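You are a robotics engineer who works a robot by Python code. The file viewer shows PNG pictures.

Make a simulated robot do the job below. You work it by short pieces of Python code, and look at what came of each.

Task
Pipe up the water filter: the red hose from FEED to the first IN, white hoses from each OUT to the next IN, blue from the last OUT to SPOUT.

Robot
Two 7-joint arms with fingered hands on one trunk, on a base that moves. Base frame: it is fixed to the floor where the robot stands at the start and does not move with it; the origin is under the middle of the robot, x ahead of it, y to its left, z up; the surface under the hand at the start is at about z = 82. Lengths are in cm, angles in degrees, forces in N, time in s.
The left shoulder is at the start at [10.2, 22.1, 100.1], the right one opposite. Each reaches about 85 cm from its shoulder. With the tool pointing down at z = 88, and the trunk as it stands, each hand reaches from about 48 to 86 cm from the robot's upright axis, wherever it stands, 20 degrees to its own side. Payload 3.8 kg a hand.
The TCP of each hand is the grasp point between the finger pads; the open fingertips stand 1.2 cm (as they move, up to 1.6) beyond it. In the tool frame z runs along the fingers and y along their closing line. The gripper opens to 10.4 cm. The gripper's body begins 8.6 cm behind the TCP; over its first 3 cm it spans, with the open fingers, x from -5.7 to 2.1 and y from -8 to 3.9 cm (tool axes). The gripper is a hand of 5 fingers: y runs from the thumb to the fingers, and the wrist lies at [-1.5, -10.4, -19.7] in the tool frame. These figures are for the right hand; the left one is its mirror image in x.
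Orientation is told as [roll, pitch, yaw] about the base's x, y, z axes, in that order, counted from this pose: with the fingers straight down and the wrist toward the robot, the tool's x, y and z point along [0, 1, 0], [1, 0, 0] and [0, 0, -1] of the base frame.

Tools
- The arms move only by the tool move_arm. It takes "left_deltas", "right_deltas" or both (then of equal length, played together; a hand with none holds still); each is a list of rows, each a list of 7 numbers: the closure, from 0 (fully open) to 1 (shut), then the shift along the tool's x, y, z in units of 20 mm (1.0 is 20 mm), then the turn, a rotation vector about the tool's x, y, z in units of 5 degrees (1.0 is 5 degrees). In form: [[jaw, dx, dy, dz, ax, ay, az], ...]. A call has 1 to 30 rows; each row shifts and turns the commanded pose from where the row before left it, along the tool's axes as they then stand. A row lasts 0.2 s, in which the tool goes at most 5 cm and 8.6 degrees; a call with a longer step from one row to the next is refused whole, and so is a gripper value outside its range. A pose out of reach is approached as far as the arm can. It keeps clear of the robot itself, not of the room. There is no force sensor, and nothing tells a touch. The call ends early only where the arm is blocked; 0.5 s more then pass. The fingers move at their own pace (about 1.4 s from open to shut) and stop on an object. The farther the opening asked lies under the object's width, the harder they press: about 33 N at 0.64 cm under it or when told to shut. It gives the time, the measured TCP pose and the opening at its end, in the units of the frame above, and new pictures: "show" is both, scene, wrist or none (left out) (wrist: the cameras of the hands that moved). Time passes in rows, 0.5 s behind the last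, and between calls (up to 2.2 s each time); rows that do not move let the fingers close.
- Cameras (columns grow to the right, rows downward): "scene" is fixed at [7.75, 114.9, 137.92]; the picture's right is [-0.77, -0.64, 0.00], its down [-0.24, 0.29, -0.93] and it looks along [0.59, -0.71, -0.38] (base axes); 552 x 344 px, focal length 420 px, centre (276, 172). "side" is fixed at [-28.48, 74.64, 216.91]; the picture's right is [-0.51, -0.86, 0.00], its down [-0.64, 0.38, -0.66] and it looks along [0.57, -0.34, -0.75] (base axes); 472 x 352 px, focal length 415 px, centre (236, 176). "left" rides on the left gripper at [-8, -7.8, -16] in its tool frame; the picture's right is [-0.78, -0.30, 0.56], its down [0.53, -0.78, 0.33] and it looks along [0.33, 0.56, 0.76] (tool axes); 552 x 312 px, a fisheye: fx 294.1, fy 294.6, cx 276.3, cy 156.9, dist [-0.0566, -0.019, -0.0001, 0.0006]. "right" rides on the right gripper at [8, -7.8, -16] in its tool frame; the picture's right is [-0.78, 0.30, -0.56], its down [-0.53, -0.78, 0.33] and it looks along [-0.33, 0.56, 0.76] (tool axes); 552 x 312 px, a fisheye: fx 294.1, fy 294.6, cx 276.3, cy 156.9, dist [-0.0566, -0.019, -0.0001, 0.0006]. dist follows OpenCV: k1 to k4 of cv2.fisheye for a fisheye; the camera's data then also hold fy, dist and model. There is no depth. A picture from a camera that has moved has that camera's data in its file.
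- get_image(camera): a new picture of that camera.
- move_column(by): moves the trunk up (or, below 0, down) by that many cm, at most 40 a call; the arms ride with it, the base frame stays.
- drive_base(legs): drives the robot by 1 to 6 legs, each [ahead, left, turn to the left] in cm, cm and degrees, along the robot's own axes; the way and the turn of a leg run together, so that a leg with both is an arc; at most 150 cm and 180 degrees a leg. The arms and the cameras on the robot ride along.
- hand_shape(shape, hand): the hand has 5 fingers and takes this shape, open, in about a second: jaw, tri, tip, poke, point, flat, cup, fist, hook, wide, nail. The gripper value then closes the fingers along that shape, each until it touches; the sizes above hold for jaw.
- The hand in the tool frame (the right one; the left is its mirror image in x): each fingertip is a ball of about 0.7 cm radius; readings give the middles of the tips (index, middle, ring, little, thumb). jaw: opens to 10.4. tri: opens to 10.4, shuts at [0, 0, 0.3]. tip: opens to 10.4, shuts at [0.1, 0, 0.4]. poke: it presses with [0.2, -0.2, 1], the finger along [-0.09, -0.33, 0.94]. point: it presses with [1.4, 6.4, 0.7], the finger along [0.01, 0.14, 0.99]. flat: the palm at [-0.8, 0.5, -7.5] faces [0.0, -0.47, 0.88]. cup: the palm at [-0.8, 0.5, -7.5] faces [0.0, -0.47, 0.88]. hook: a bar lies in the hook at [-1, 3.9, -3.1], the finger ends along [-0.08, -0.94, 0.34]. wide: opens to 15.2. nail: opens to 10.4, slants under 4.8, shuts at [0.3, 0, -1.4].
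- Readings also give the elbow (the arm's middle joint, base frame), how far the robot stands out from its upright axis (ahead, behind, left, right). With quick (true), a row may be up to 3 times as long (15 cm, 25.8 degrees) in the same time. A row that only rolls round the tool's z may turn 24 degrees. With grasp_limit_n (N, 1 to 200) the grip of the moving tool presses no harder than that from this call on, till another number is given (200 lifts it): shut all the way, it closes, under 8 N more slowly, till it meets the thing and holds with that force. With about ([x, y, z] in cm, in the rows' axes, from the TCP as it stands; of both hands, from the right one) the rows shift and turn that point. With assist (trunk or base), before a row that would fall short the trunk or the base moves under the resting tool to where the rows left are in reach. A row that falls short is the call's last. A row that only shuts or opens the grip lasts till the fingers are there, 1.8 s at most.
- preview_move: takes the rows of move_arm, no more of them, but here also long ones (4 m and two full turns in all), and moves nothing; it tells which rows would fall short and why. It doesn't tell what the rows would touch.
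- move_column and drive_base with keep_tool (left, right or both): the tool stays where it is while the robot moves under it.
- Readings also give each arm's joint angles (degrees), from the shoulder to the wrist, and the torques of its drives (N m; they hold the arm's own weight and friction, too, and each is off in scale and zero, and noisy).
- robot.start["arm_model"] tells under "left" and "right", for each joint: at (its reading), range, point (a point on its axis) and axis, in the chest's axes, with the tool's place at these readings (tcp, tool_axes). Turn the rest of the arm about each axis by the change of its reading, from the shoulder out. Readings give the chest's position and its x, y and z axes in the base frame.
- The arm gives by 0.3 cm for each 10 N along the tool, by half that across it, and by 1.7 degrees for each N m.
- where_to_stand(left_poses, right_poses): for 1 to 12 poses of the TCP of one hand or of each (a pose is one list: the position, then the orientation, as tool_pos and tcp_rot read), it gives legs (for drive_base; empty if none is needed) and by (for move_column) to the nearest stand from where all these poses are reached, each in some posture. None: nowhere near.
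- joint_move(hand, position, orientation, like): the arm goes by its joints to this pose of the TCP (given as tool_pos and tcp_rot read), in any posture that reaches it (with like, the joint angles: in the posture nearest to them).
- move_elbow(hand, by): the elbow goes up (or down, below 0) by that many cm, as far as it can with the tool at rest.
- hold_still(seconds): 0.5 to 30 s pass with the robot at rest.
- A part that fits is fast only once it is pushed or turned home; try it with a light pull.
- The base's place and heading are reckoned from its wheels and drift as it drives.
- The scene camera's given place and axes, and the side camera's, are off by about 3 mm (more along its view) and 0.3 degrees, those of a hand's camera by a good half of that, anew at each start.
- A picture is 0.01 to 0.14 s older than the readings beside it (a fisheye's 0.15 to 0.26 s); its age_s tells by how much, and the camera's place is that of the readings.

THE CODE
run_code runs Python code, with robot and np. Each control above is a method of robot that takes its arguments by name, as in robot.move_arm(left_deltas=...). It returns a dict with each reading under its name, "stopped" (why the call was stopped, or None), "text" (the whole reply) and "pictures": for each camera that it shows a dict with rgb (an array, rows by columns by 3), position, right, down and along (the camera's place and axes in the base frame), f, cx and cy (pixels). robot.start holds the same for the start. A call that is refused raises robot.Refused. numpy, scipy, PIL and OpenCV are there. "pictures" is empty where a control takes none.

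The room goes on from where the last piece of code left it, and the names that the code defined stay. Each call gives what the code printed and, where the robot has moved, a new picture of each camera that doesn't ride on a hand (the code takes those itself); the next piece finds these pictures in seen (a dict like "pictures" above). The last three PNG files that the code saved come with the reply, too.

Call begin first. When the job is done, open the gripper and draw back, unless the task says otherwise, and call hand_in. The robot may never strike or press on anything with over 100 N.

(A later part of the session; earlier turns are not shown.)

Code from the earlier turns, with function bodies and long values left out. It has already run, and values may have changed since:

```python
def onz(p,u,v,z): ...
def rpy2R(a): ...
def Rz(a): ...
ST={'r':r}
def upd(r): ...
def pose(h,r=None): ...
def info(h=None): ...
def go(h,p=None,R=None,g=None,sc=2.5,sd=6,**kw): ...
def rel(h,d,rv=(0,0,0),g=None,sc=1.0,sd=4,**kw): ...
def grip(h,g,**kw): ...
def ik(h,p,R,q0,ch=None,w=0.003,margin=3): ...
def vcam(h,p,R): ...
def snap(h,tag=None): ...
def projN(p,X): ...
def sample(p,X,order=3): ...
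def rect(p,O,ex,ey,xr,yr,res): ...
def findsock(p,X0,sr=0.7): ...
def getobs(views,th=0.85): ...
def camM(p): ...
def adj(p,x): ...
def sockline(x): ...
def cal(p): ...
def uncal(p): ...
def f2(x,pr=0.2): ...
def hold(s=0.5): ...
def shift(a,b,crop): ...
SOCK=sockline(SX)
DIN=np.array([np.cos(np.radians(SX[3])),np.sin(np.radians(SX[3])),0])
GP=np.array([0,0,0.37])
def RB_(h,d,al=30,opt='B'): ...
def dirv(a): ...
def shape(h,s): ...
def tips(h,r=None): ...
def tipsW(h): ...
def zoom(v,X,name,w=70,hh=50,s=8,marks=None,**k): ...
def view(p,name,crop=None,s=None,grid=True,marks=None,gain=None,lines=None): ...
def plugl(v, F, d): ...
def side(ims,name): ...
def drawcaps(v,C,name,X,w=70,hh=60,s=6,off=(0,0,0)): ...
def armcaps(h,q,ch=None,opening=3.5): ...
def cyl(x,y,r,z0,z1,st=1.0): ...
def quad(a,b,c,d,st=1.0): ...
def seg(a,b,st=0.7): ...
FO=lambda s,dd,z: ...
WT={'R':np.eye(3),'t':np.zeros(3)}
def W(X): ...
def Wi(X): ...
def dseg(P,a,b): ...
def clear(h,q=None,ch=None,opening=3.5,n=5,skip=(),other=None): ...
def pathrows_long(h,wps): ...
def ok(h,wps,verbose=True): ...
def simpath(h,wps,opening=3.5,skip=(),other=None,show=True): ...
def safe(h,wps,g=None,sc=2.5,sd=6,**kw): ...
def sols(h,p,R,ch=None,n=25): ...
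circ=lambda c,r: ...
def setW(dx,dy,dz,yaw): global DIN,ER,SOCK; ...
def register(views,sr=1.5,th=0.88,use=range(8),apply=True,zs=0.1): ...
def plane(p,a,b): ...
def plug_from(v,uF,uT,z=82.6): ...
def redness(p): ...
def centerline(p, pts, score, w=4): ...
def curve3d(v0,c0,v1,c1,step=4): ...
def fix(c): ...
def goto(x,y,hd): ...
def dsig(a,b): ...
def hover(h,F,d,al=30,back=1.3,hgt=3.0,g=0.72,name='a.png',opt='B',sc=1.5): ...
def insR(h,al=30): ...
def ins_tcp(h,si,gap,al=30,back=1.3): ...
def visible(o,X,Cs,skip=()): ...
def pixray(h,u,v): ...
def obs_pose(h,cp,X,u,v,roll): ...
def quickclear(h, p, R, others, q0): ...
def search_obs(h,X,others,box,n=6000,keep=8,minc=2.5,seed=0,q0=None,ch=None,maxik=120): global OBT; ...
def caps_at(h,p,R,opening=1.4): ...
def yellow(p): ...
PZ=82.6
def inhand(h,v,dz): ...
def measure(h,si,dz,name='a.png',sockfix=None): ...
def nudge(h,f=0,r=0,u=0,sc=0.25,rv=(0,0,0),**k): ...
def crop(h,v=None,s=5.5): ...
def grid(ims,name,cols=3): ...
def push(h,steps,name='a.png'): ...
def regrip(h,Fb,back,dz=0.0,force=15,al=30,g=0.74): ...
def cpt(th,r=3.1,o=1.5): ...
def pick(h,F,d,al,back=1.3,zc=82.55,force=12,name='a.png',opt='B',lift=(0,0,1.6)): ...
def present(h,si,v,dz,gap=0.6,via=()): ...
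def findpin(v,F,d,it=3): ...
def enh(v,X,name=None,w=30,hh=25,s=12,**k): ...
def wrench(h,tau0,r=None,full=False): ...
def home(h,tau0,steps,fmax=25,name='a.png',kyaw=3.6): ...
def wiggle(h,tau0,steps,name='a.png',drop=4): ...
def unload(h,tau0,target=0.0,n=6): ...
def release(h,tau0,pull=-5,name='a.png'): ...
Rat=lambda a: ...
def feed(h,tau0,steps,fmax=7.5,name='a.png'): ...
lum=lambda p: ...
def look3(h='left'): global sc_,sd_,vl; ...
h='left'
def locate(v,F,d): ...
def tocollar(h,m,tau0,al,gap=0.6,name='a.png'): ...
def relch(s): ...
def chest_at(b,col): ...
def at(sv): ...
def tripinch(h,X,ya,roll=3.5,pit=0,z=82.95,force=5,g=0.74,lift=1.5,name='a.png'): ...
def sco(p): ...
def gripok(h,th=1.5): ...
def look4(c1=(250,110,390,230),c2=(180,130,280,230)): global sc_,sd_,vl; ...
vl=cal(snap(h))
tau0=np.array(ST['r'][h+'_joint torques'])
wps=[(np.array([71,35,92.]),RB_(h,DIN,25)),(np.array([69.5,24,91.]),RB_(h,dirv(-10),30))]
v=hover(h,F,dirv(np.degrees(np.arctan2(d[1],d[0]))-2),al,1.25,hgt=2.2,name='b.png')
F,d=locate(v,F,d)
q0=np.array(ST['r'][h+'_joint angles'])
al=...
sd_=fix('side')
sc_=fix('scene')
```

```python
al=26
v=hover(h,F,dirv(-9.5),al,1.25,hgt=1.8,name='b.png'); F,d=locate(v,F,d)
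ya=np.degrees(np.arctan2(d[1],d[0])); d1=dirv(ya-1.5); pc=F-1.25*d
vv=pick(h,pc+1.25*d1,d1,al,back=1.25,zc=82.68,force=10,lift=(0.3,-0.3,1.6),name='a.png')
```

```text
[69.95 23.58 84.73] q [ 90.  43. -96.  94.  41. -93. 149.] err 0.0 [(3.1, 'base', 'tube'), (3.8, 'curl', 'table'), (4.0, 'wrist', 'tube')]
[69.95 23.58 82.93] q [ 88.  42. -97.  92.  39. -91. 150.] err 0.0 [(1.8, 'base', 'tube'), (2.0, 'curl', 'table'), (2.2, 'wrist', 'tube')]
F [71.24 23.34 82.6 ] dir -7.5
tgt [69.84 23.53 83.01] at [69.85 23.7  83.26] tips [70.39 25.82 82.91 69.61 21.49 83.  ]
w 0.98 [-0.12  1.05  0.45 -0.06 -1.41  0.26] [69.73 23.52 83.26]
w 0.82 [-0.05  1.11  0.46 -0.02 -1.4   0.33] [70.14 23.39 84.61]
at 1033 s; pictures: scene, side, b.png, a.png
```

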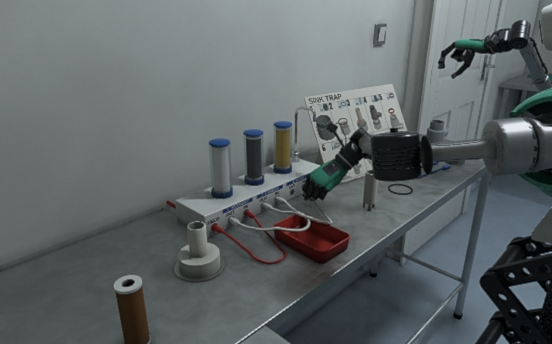

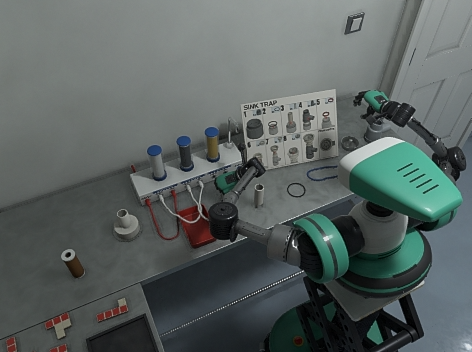

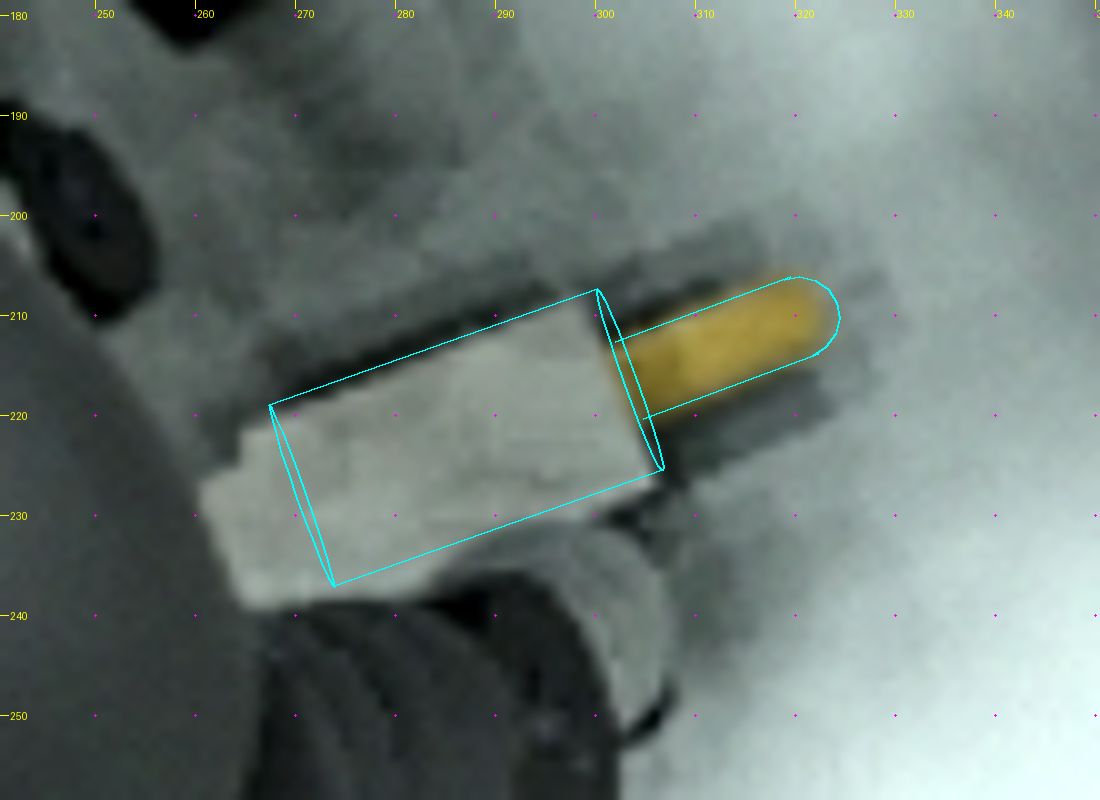

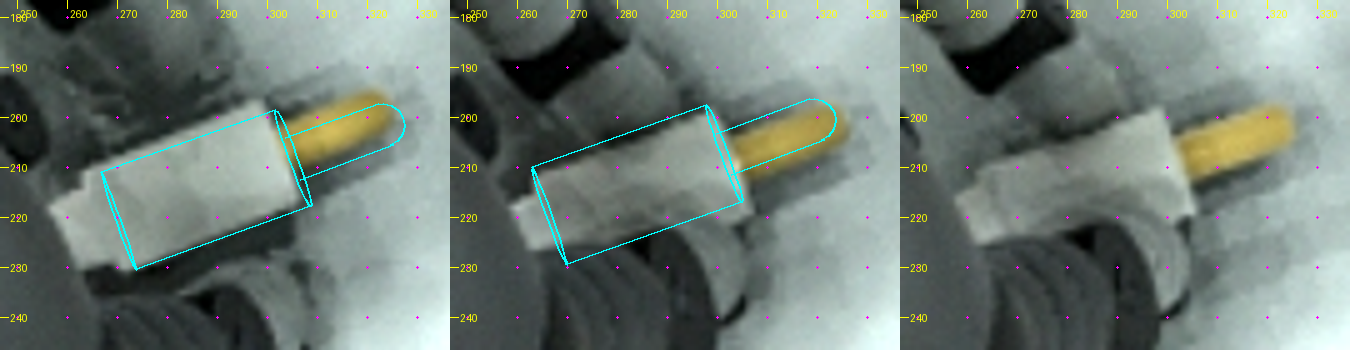

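```python
DZ=0.64
p,R=pose(h)
m=present(h,6,vv[2],DZ,gap=0.7,via=[(np.array([71.0,20.0,84.8]),Rz(3)@R)]); tau0=np.array(ST['r'][h+'_joint torques']); print(pose(h)[0],tips(h)[[0,4]].ravel(),clear(h,opening=1.4,n=5))
enh(m['v'],m['S'],'b.png'); view(m['v'],'c.png',s=2)
```

```text
yaw 5.7 (array([-2.19, -0.25,  1.78]), array([-0.9 , -0.02,  0.44]))
tip gap 0.51 right 0.02 up 0.00 yaw 3.6 sockscore 0.86 [-0.1   0.21  0.  ] w 0.66 pin px [321.1  200.68] [303.45 208.04]
[72.14 18.68 84.84] [-0.1   1.03  0.48 -0.11 -1.42  0.29] [(2.6, 'th2', 'box'), (2.8, 'idx2', 'box'), (3.2, 'cam', 'spout'), (3.8, 'idx1', 'box'), (3.9, 'th1', 'box')]
at 1036 s; pictures: scene, side, a.png, b.png, c.png
```

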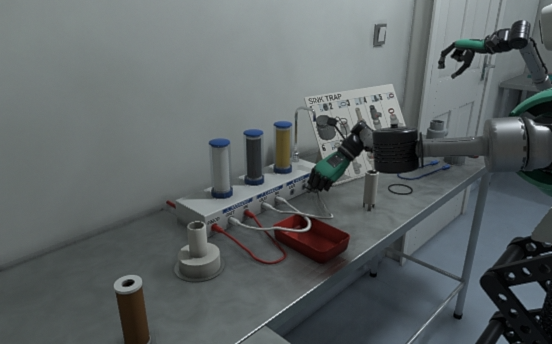

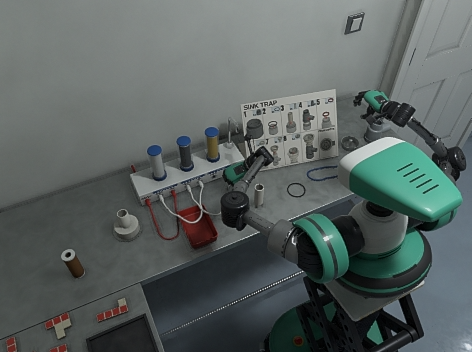

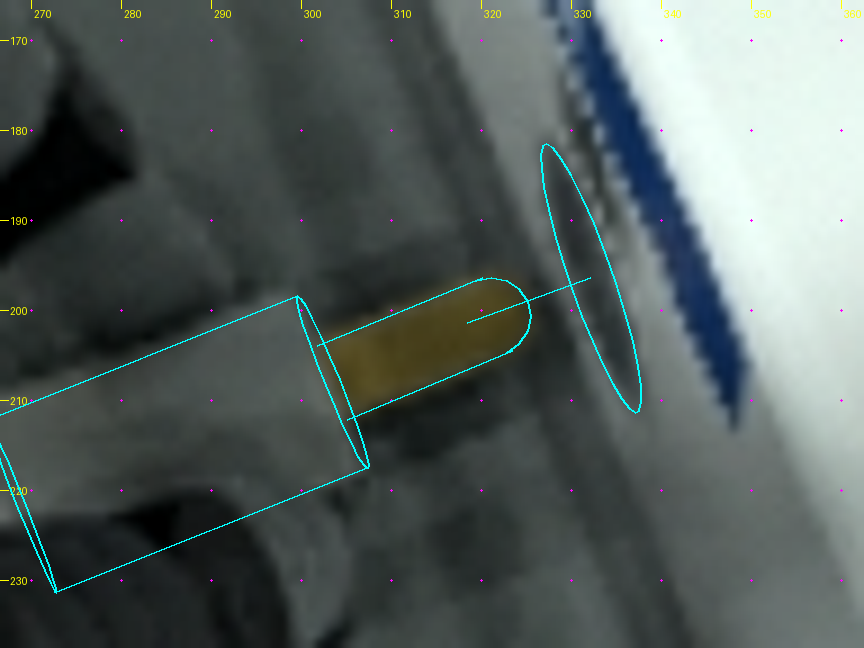

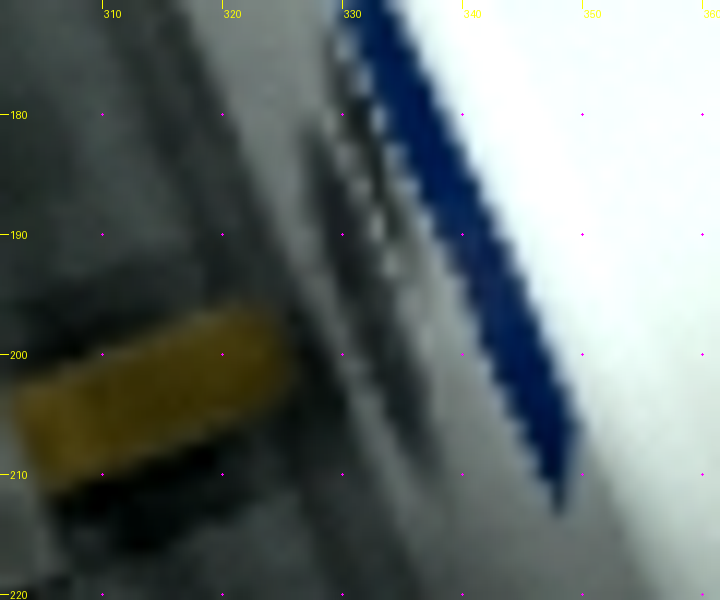

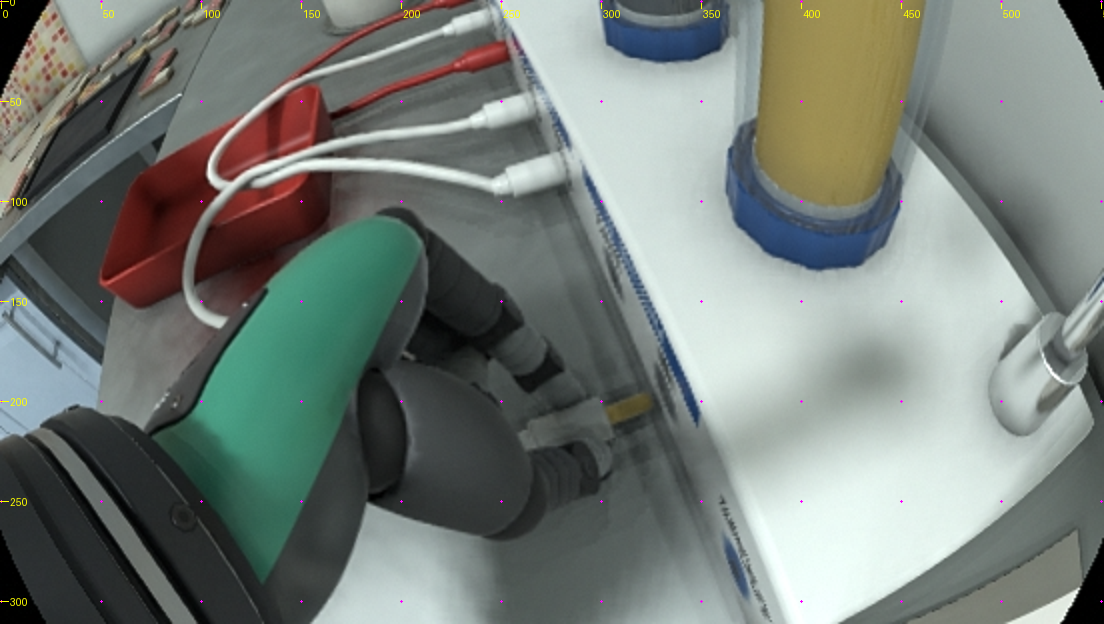

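```python
nudge(h,0.15,-0.1,0,rv=(0,0,-2.2)); hold()
feed(h,tau0,[0.35,0.3,0.3,0.25,0.2,0.2,0.15],fmax=5.5)
```

```text
0.35 moved 0.47 z 84.91 right -24.47 F [ 0.3 -0.  -0.3] w 0.66 [-0.1   1.03  0.48 -0.11 -1.42  0.29]
0.3 moved 0.67 z 84.90 right -24.37 F [ 0.2  0.1 -0.2] w 0.66 [-0.13  1.17  0.47 -0.11 -1.42  0.29]
0.3 moved 0.95 z 84.82 right -24.51 F [1.9 0.7 0. ] w 0.78 [-0.12  1.1   0.45 -0.01 -1.27  0.32]
0.25 moved 1.18 z 84.78 right -24.42 F [ 4.6  1.  -0.5] w 0.8 [-0.12  1.1   0.45 -0.01 -1.27  0.32]
0.2 moved 1.47 z 84.85 right -24.49 F [ 3.9  1.5 -0.5] w 0.8 [-0.12  1.1   0.45 -0.01 -1.27  0.32]
0.2 moved 1.46 z 84.78 right -24.48 F [ 5.5  1.1 -0.9] w 0.88 [-0.12  1.1   0.45 -0.01 -1.27  0.32]
0.15 moved 1.63 z 84.85 right -24.46 F [ 6.9  1.2 -0.6] w 0.88 [-0.12  1.1   0.45 -0.01 -1.27  0.32]
at 1045 s; pictures: scene, side, a.png
```

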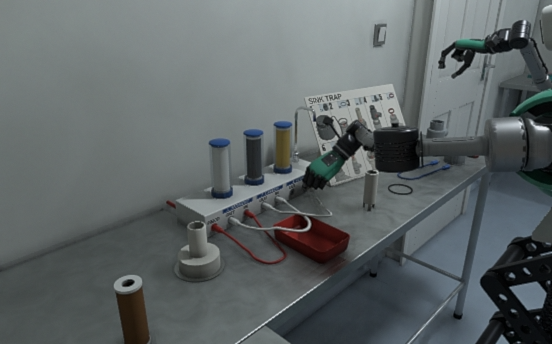

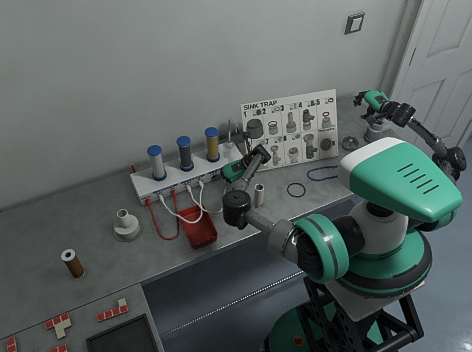

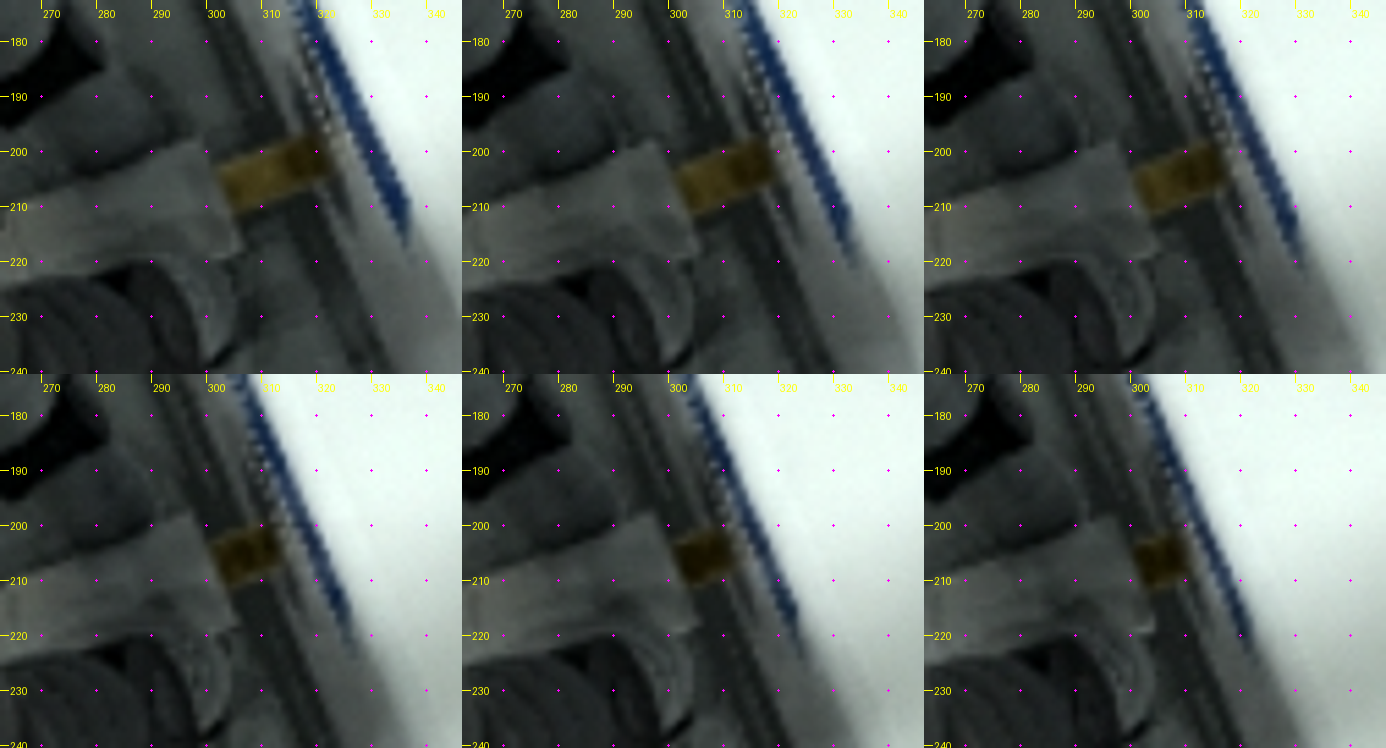

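```python
v=tocollar(h,m,tau0,26,gap=0.55)
```

```text
[ 3.34  0.66 -0.72]
[71.97 18.78 84.48] q [ 89.  30. -96.  81.  43. -96. 153.] err 0.0 [(2.9, 'th2', 'box'), (3.0, 'idx2', 'box'), (3.5, 'curl', 'table')]
[ 0.06 -0.06 -0.07]
at 1051 s; pictures: scene, side, a.png
```

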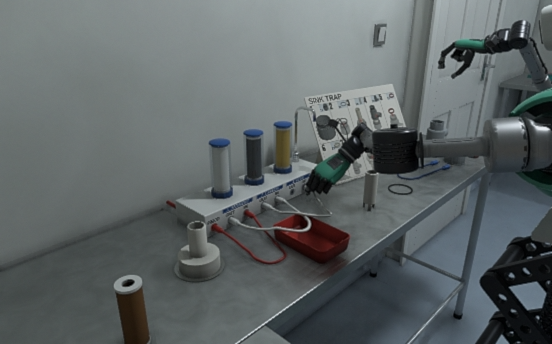

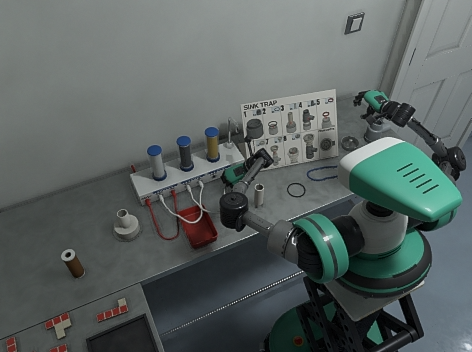

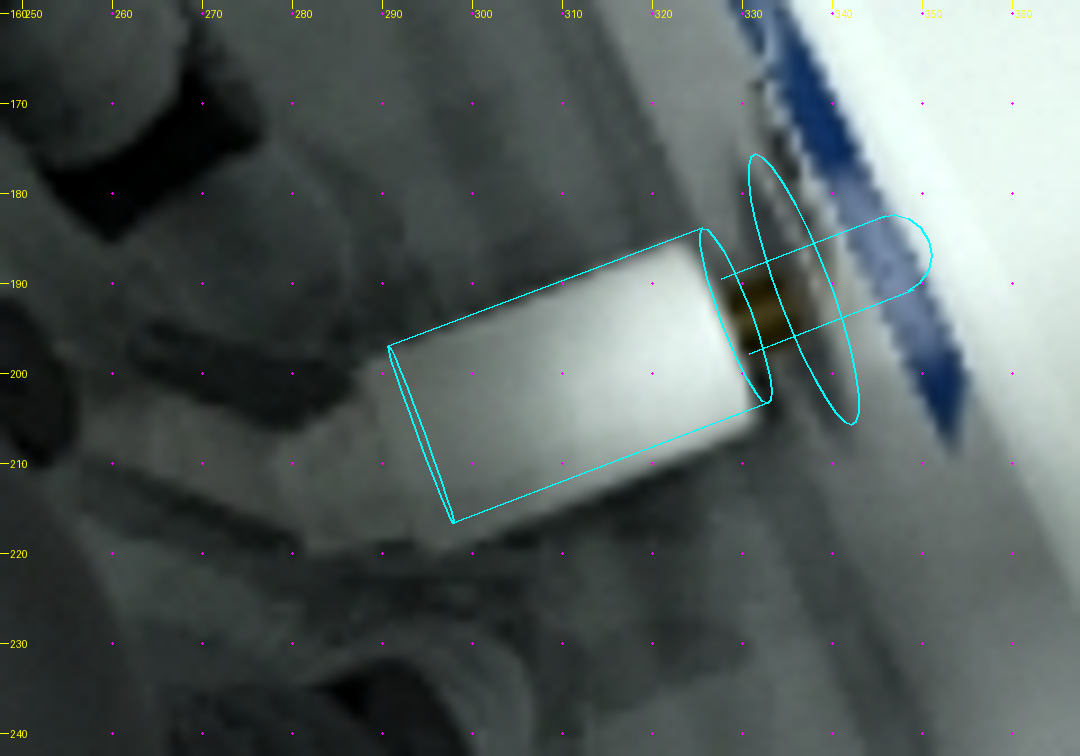

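```python
nudge(h,0.1,0.22,0.08); hold()
tau0=np.array(ST['r'][h+'_joint torques'])
grip(h,1.0,grasp_limit_n=18); hold(); print(ST['r'][h+'_width'],tips(h)[[0,4]].ravel(),wrench(h,tau0))
home(h,tau0,[0.25]*7,fmax=20)
```

```text
0.44 [-0.07  0.97  0.39 -0.01 -0.97  0.2 ] [4.48 1.81 0.44]
cmd [0.25 0.   0.   0.  ] moved 0.05 z 84.44 right -24.42 F [7.8 2.  0.6] yaw [-25.7, -0.1, 84.5] w 0.44 [-0.07  0.97  0.39 -0.01 -0.97  0.2 ]
cmd [0.5 0.  0.  0. ] moved 0.24 z 84.44 right -24.49 F [11.2  2.3  0.8] yaw [-25.6, 0.1, 83.8] w 0.47 [-0.07  0.97  0.39 -0.01 -0.97  0.2 ]
cmd [0.75 0.   0.   0.  ] moved 0.65 z 84.41 right -24.55 F [9.7 2.9 0.8] yaw [-25.8, 0.0, 82.8] w 0.46 [-0.07  0.97  0.39  0.   -0.93  0.22]
cmd [1. 0. 0. 0.] moved 0.70 z 84.41 right -24.46 F [13.1  2.5  1. ] yaw [-25.4, -0.2, 82.2] w 0.46 [-0.07  0.97  0.39  0.   -0.93  0.22]
cmd [1.25 0.   0.   0.  ] moved 0.72 z 84.40 right -24.47 F [18.1  2.5  0.8] yaw [-25.4, -0.2, 81.5] w 0.46 [-0.07  0.97  0.39  0.03 -1.    0.24]
cmd [1.5 0.  0.  0. ] moved 0.74 z 84.40 right -24.49 F [24.2  2.8  0.8] yaw [-25.0, -0.1, 80.5] w 0.46 [-0.07  0.97  0.39  0.03 -1.    0.24]
at 1060 s; pictures: scene, side, a.png
```

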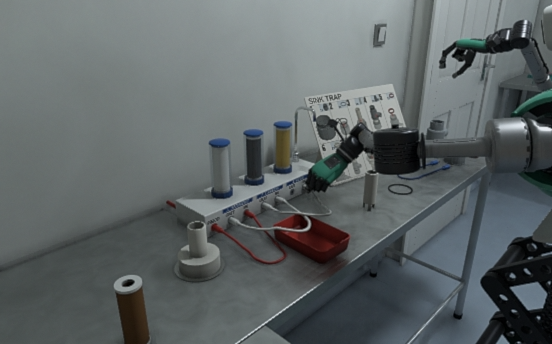

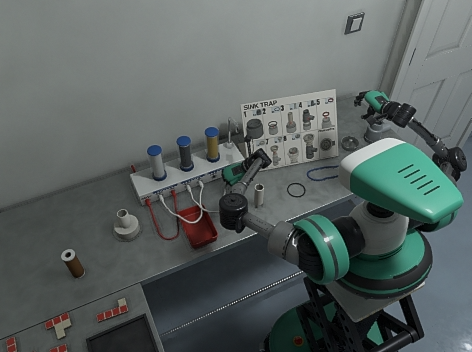

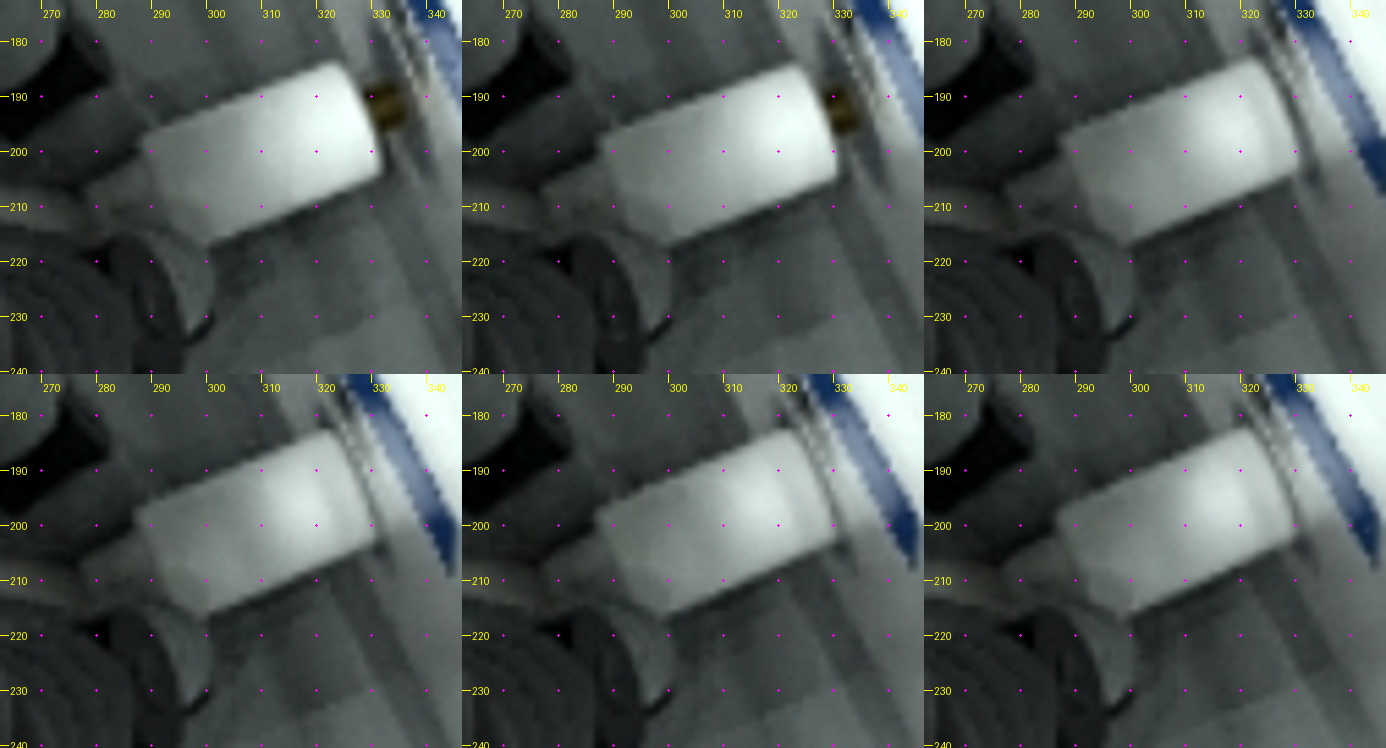

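```python
release(h,tau0,pull=-4.5,name='c.png')
wps=[(np.array([69,20,96.]),RB_(h,DIN,26)),(np.array([62,26,106.]),rpy2R([-10,-15,40])),(np.array([58,32,110.]),rpy2R([0,-20,0]))]
simpath(h,wps); safe(h,wps,sc=2,sd=7); hold()
sc_=fix('scene'); sd_=fix('side'); vl=cal(snap(h))
view(sd_,'a.png',(150,90,400,260),5.5,gain=1); view(vl,'b.png',s=2.4); info()
```

```text
F [-0.2  2.   1.3] along 70.69
F [-4.6  1.1  1.7] along 70.54
F [4.7 0.6 1.8] along 70.55
[69. 20. 96.] q [  98.   38.  -90.   94.   48. -108.  149.] err 0.0 [(3.9, 'idx2', 'box'), (4.1, 'th2', 'box'), (5.8, 'cam', 'spout'), (7.4, 'palm2', 'tube')]
[ 62.  26. 106.] q [113.  64. -90. 123.  49. -98.  99.] err 0.0 [(10.0, 'th1', 'tube'), (10.4, 'th2', 'tube'), (11.0, 'idx2', 'hous')]
[ 58.  32. 110.] q [117.  92. -85. 131.  65. -66.  47.] err 0.0 [(16.3, 'th2', 'tube'), (17.4, 'idx2', 'hous'), (17.8, 'th1', 'tube'), (19.5, 'idx1', 'hous')]
left pos [57.97, 31.98, 109.8] rot [0.2, -20.3, -0.1] w 2.63 q [113.9, 93.0, -82.3, 131.2, 64.3, -65.9, 47.2] elb [16.94, 53.3, 114.31]
right pos [52.05, -26.88, 116.57] rot [-0.1, -29.7, -9.9] w 3.43 q [58.0, 60.7, -10.4, 138.3, 46.2, -96.8, 47.2] elb [21.54, -46.06, 105.73]
base [6.59, 2.4, -4.3] chest [8.26, 2.29, 114.07] t 1075.1
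at 1075 s; pictures: scene, side, c.png, a.png, b.png
```

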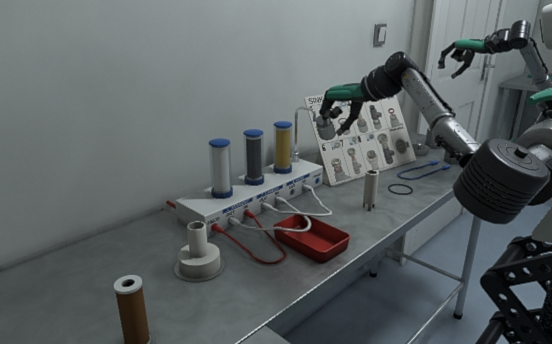

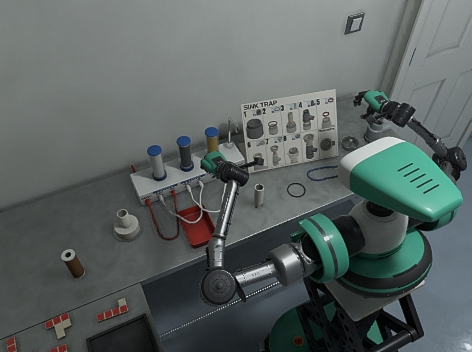

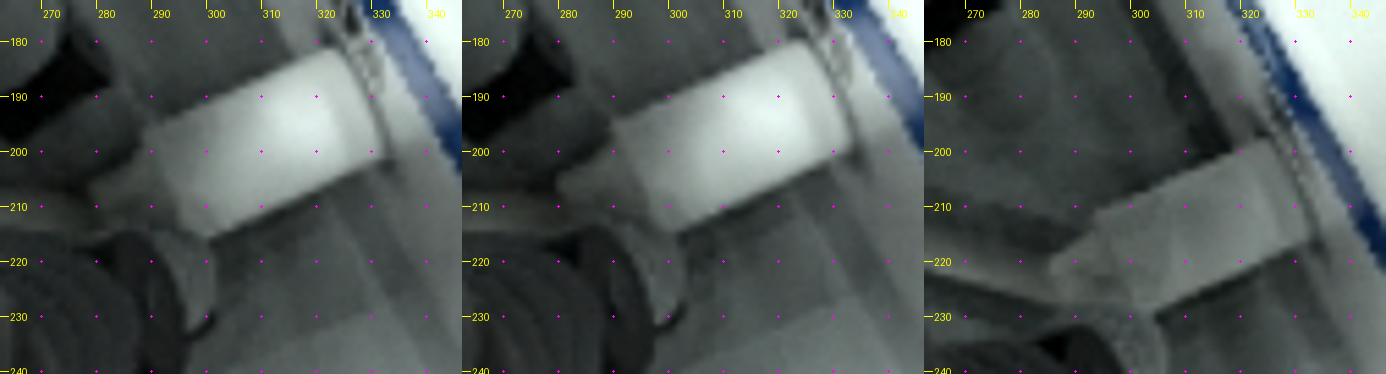

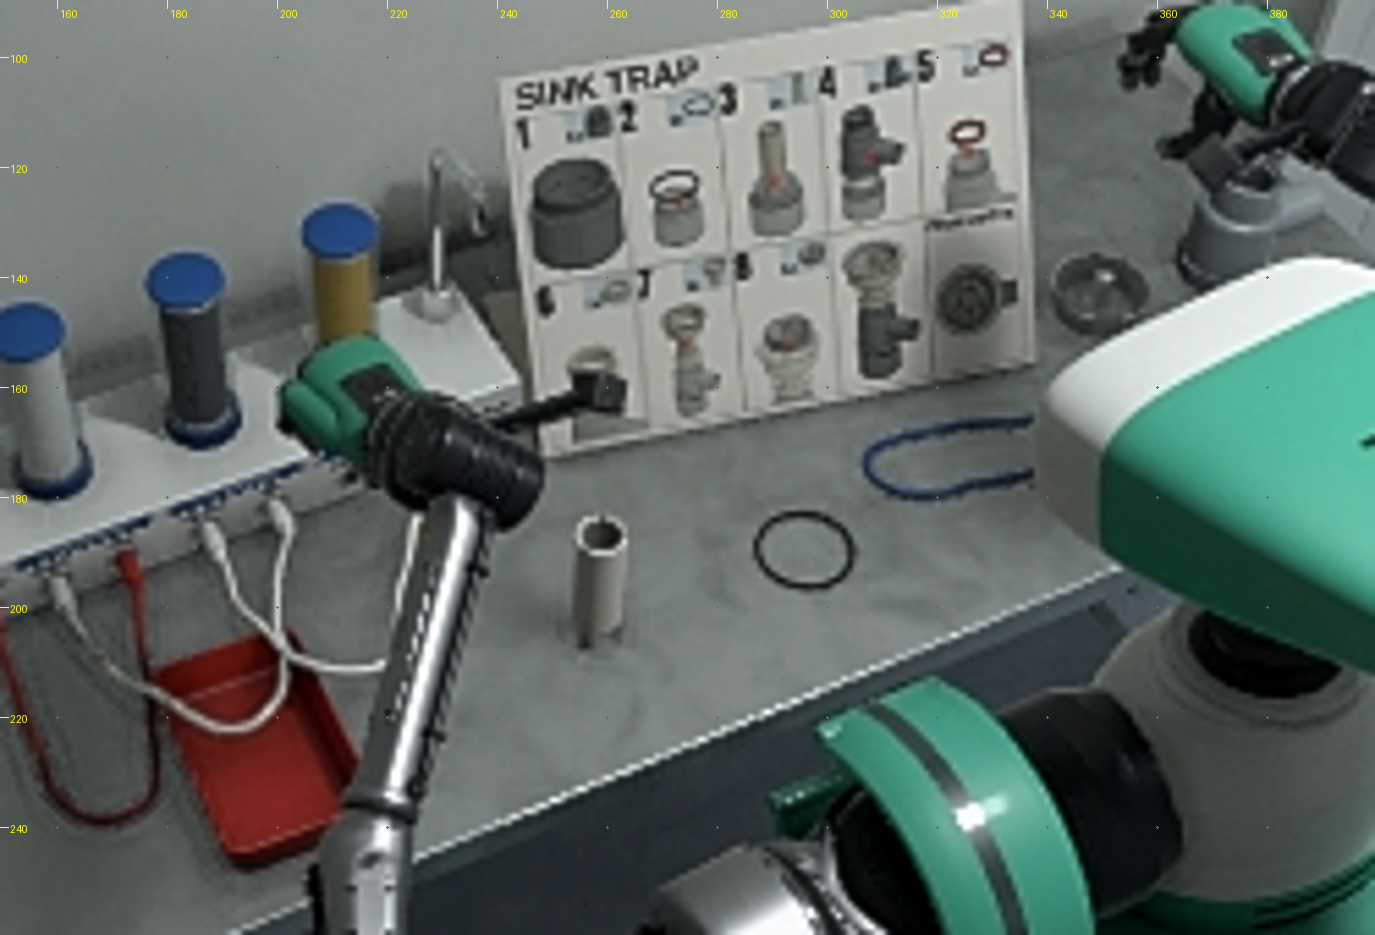

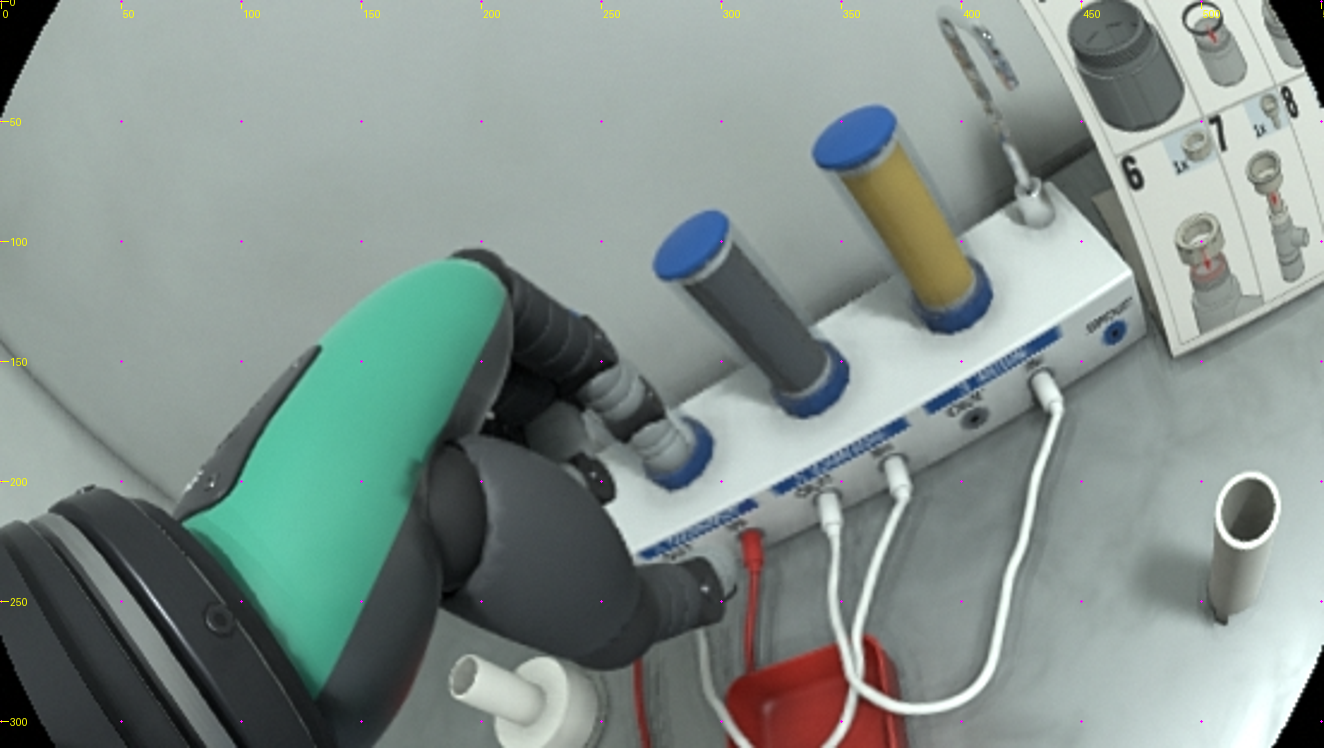

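```python
Fb=W(np.array([53.9,-33.75,PZ])); db=dirv(-110.6); pc=Fb-1.35*db
q0=np.array([90,70,-50,120,55,-80,30.])
for b in ((5,-30,0),(0,-34,0),(-2,-30,-10),(2,-38,0)):
    ch=chest_at(b,10); q=q0
    for p_,R_ in ((pc+[0,0,0.4],RB_(h,db,0)),(pc+[0,8,25],rpy2R([0,-15,-10])),(pc+[2,12,58],rpy2R([0,-35,0]))):
        q,e=ik(h,p_,R_,q,ch); print(b,round(e,1),q.round(),clear(h,q,ch,n=4,opening=2.8))
vr=cal(snap('right')); view(vr,'a.png',s=2)
```

```text
(5, -30, 0) 0.0 [ 68.  29. -74. 110.  34. -77.  56.] [(3.2, 'idx1', 'table'), (3.6, 'th1', 'cup'), (3.7, 'curl', 'table'), (3.9, 'idx1', 'strainer')]
(5, -30, 0) 0.0 [ 85.  38. -54. 126.  46. -98.  59.] [(17.1, 'idx2', 'card'), (18.1, 'elbow', 'tube'), (18.1, 'idx1', 'card'), (19.4, 'curl', 'card')]
(5, -30, 0) 0.0 [ 124.   25.  -47.   92.   47. -105.   44.] [(32.5, 'elbow', 'tube'), (34.8, 'upper', 'tube'), (36.0, 'fore', 'tube'), (36.3, 'idx2', 'wall')]
(0, -34, 0) 0.0 [ 69.  32. -71. 103.  39. -71.  47.] [(3.2, 'idx1', 'table'), (3.6, 'th1', 'cup'), (3.7, 'curl', 'table'), (3.9, 'idx1', 'strainer')]
(0, -34, 0) 0.0 [ 85.  44. -54. 119.  49. -88.  52.] [(17.1, 'idx2', 'card'), (18.1, 'idx1', 'card'), (19.4, 'curl', 'card'), (20.2, 'th2', 'card')]
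(0, -34, 0) 0.0 [123.  28. -49.  85.  47. -96.  39.] [(35.3, 'elbow', 'tube'), (36.3, 'idx2', 'wall'), (36.6, 'idx1', 'wall'), (37.5, 'th2', 'card')]
(-2, -30, -10) 0.0 [ 68.  38. -69. 104.  38. -73.  53.] [(3.2, 'idx1', 'table'), (3.6, 'th1', 'cup'), (3.7, 'curl', 'table'), (3.9, 'idx1', 'strainer')]
(-2, -30, -10) 0.0 [ 84.  50. -52. 121.  48. -92.  56.] [(17.1, 'idx2', 'card'), (18.1, 'idx1', 'card'), (19.4, 'curl', 'card'), (20.2, 'th2', 'card')]
(-2, -30, -10) 0.0 [ 124.   33.  -50.   87.   43. -101.   40.] [(33.6, 'elbow', 'tube'), (35.8, 'upper', 'tube'), (36.3, 'idx2', 'wall'), (36.6, 'idx1', 'wall')]
(2, -38, 0) 0.0 [ 67.  41. -70. 111.  40. -70.  47.] [(3.2, 'idx1', 'table'), (3.6, 'th1', 'cup'), (3.7, 'curl', 'table'), (3.9, 'idx1', 'strainer')]
(2, -38, 0) 0.0 [ 84.  53. -51. 125.  54. -86.  51.] [(17.1, 'idx2', 'card'), (18.1, 'idx1', 'card'), (19.4, 'curl', 'card'), (20.2, 'th2', 'card')]
(2, -38, 0) 0.0 [122.  35. -47.  90.  52. -97.  37.] [(34.8, 'elbow', 'tube'), (36.3, 'idx2', 'wall'), (36.6, 'idx1', 'wall'), (37.1, 'upper', 'tube')]
at 1075 s; pictures: a.png
```

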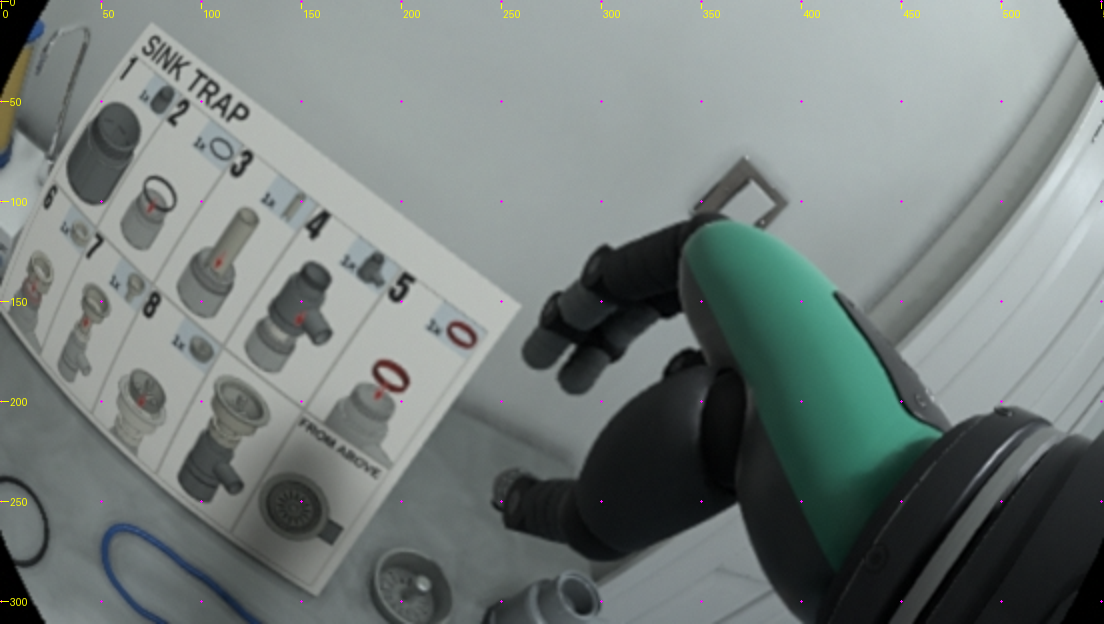

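```python
shape(h,'tri'); grip(h,0.7)
goto(2,-34,-4); hold()
Rh=RB_(h,db,0)
wps=[(np.array([52,-22,102.]),rpy2R([0,-10,-12])),(np.r_[pc[:2],92.],Rh)]
simpath(h,wps,other=armcaps('right',ST['r']['right_joint angles'])); safe(h,wps,sc=2); hold()
v=cal(snap(h)); view(v,'a.png',s=2.4,lines=plugl(v,Fb,db))
```

```text
base [2.03, -34.12, -4.1] [53.5, 36.7, 58.0, 55.3]
[ 52. -22. 102.] q [108.  66. -88. 132.  59. -71.  63.] err 0.0 [(16.5, 'idx2', 'card'), (17.1, 'idx1', 'card'), (18.5, 'th2', 'cup'), (19.9, 'curl', 'card')]
[ 54.22 -32.22  92.  ] q [100.  43. -94. 114.  57. -67.  62.] err 0.0 [(5.2, 'th2', 'cup'), (6.3, 'idx2', 'cup'), (7.7, 'idx2', 'card'), (12.2, 'idx1', 'card')]
at 1087 s; pictures: scene, side, a.png
```

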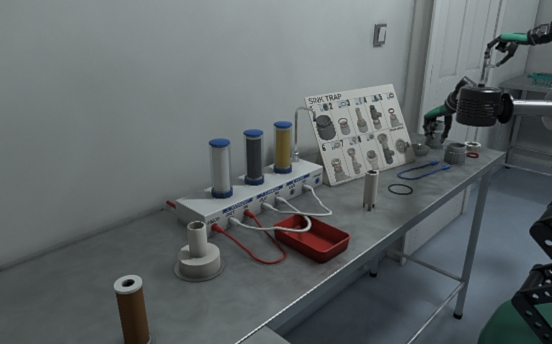

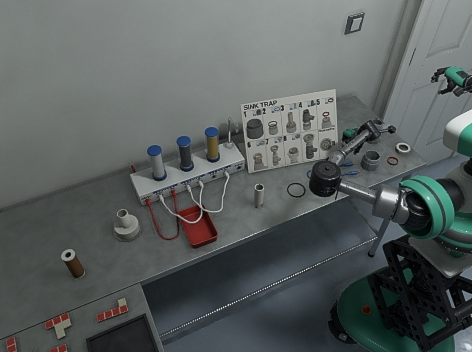

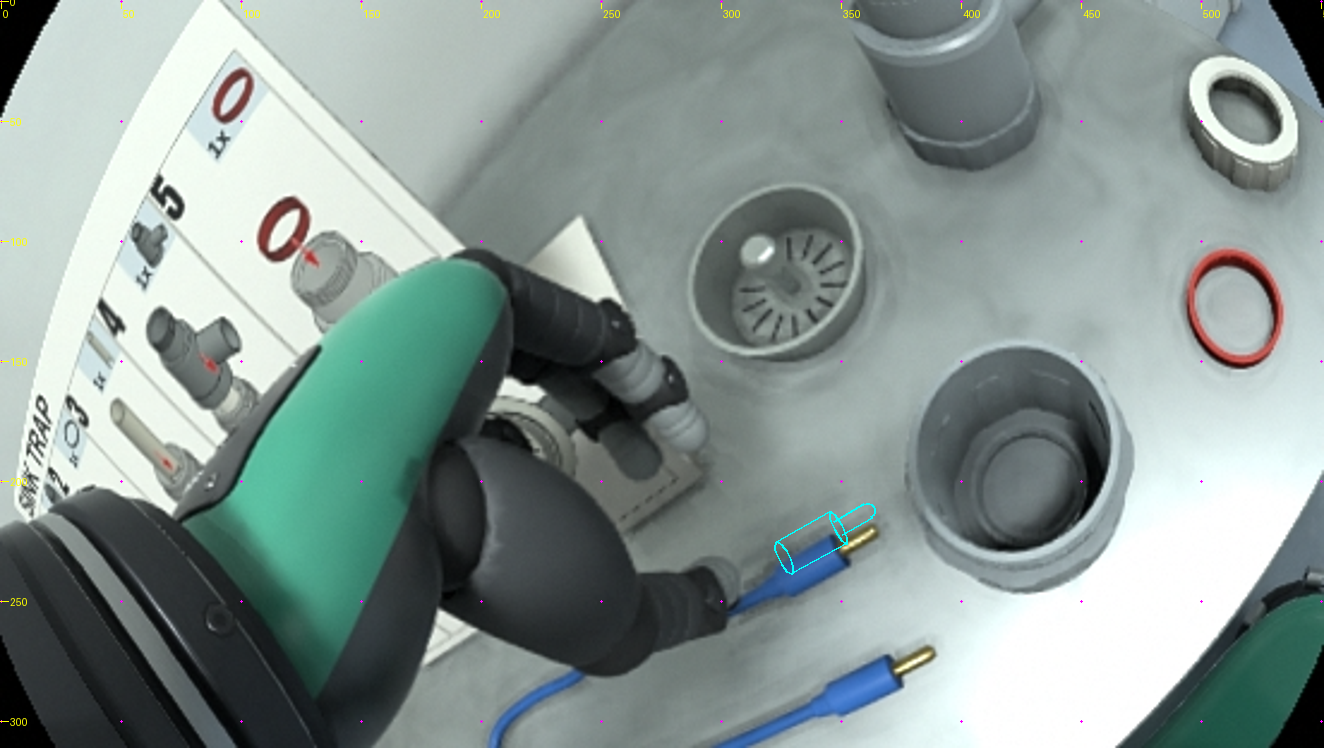

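```python
F,d=locate(v,onz(v,350,229,PZ),db); off=F-Fb; off[2]=0; print(off)
x=WT['x'].copy(); setW(x[0]+off[0],x[1]+off[1],x[2],x[3])
v=hover(h,F,d,2,1.35,hgt=2.2,g=0.72,name='a.png'); F,d=locate(v,F,d); print(tips(h)[[0,1,4]],clear(h,n=4))
```

```text
F [ 53.02 -32.97  82.6 ] dir -110.5
[-0.73  0.51  0.  ]
[ 53.5  -31.69  85.17] q [ 93.  45. -98. 115.  48. -60.  66.] err 0.0 [(4.1, 'th1', 'cup'), (4.3, 'th2', 'cup'), (4.7, 'idx1', 'strainer'), (5.6, 'idx2', 'cup')]
[ 53.5  -31.69  82.97] q [ 91.  44. -99. 113.  45. -59.  67.] err 0.0 [(3.2, 'idx1', 'table'), (3.7, 'curl', 'table'), (3.8, 'th1', 'cup')]
F [ 53.12 -33.08  82.6 ] dir -110.3
[[-0.94  2.21  0.49]
 [ 0.93  2.22  0.41]
 [-0.04 -2.22  0.3 ]] [(4.0, 'th1', 'cup'), (4.2, 'th2', 'cup'), (4.3, 'idx1', 'strainer'), (4.6, 'idx2', 'card')]
at 1089 s; pictures: scene, side, a.png
```

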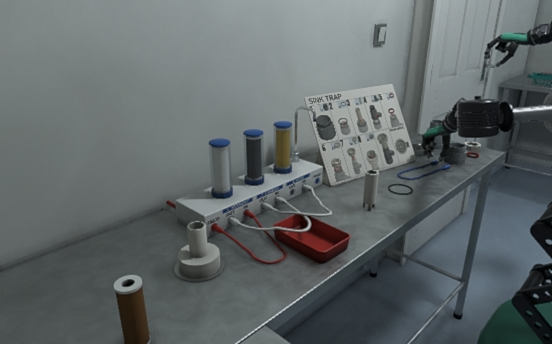

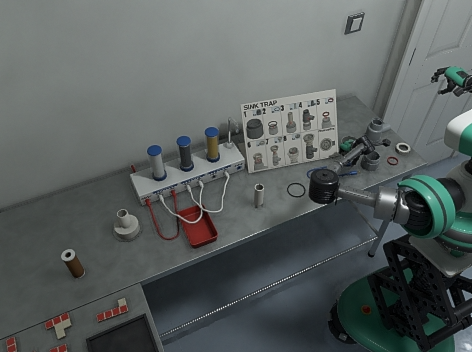

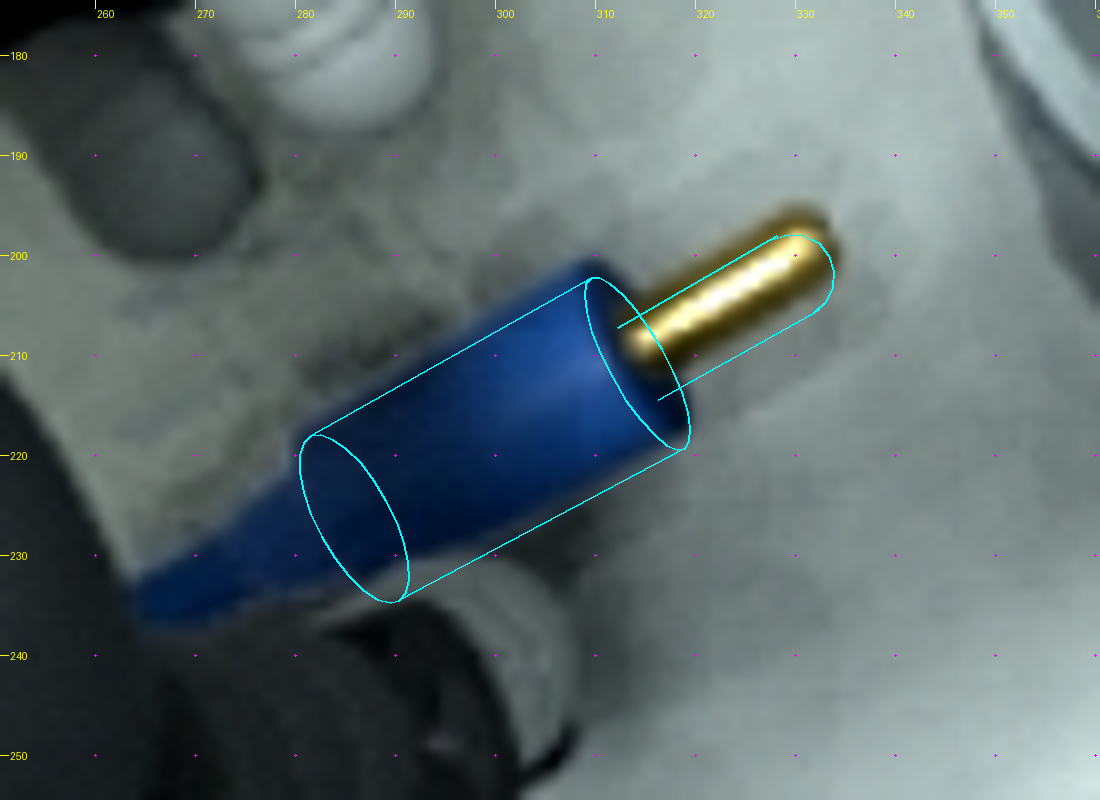

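```python
R=RB_(h,d,0); pc=F-1.3*d; tgt=np.r_[pc[:2],83.05]
go(h,tgt+[0,0,0.9],R,sc=0.8); hold(); rel(h,tgt-pose(h)[0],sc=0.3); hold(); v1=cal(snap(h)); print(pose(h)[0]-tgt,tipsW(h)[[0,1,4],2])
grip(h,0.76); grip(h,1.0,grasp_limit_n=8); hold(1.0); v2=cal(snap(h)); t=tips(h); print(ST['r'][h+'_width'],pose(h)[0],t[[0,1,4]].ravel(),np.linalg.norm(t[[0,1]]-t[4],axis=1))
rel(h,(0,0.3,3),sc=0.4); hold(1.0); v3=cal(snap(h)); t=tips(h); print(ST['r'][h+'_width'],t[[0,1,4]].ravel(),np.linalg.norm(t[[0,1]]-t[4],axis=1))
side([zoom(x_,(292,212),None,45,35,5.3,gain=1) for x_ in (v1,v2,v3)],'a.png')
```

```text
[ 0.03 -0.15  0.12] [82.71 82.77 82.85]
1.0 [ 53.61 -31.96  83.13] [-0.93  1.22  0.39  0.94  1.22  0.33 -0.02 -1.29  0.26] [2.67 2.69]
1.0 [-0.93  1.22  0.39  0.94  1.22  0.33 -0.02 -1.29  0.26] [2.67 2.69]
at 1098 s; pictures: scene, side, a.png
```

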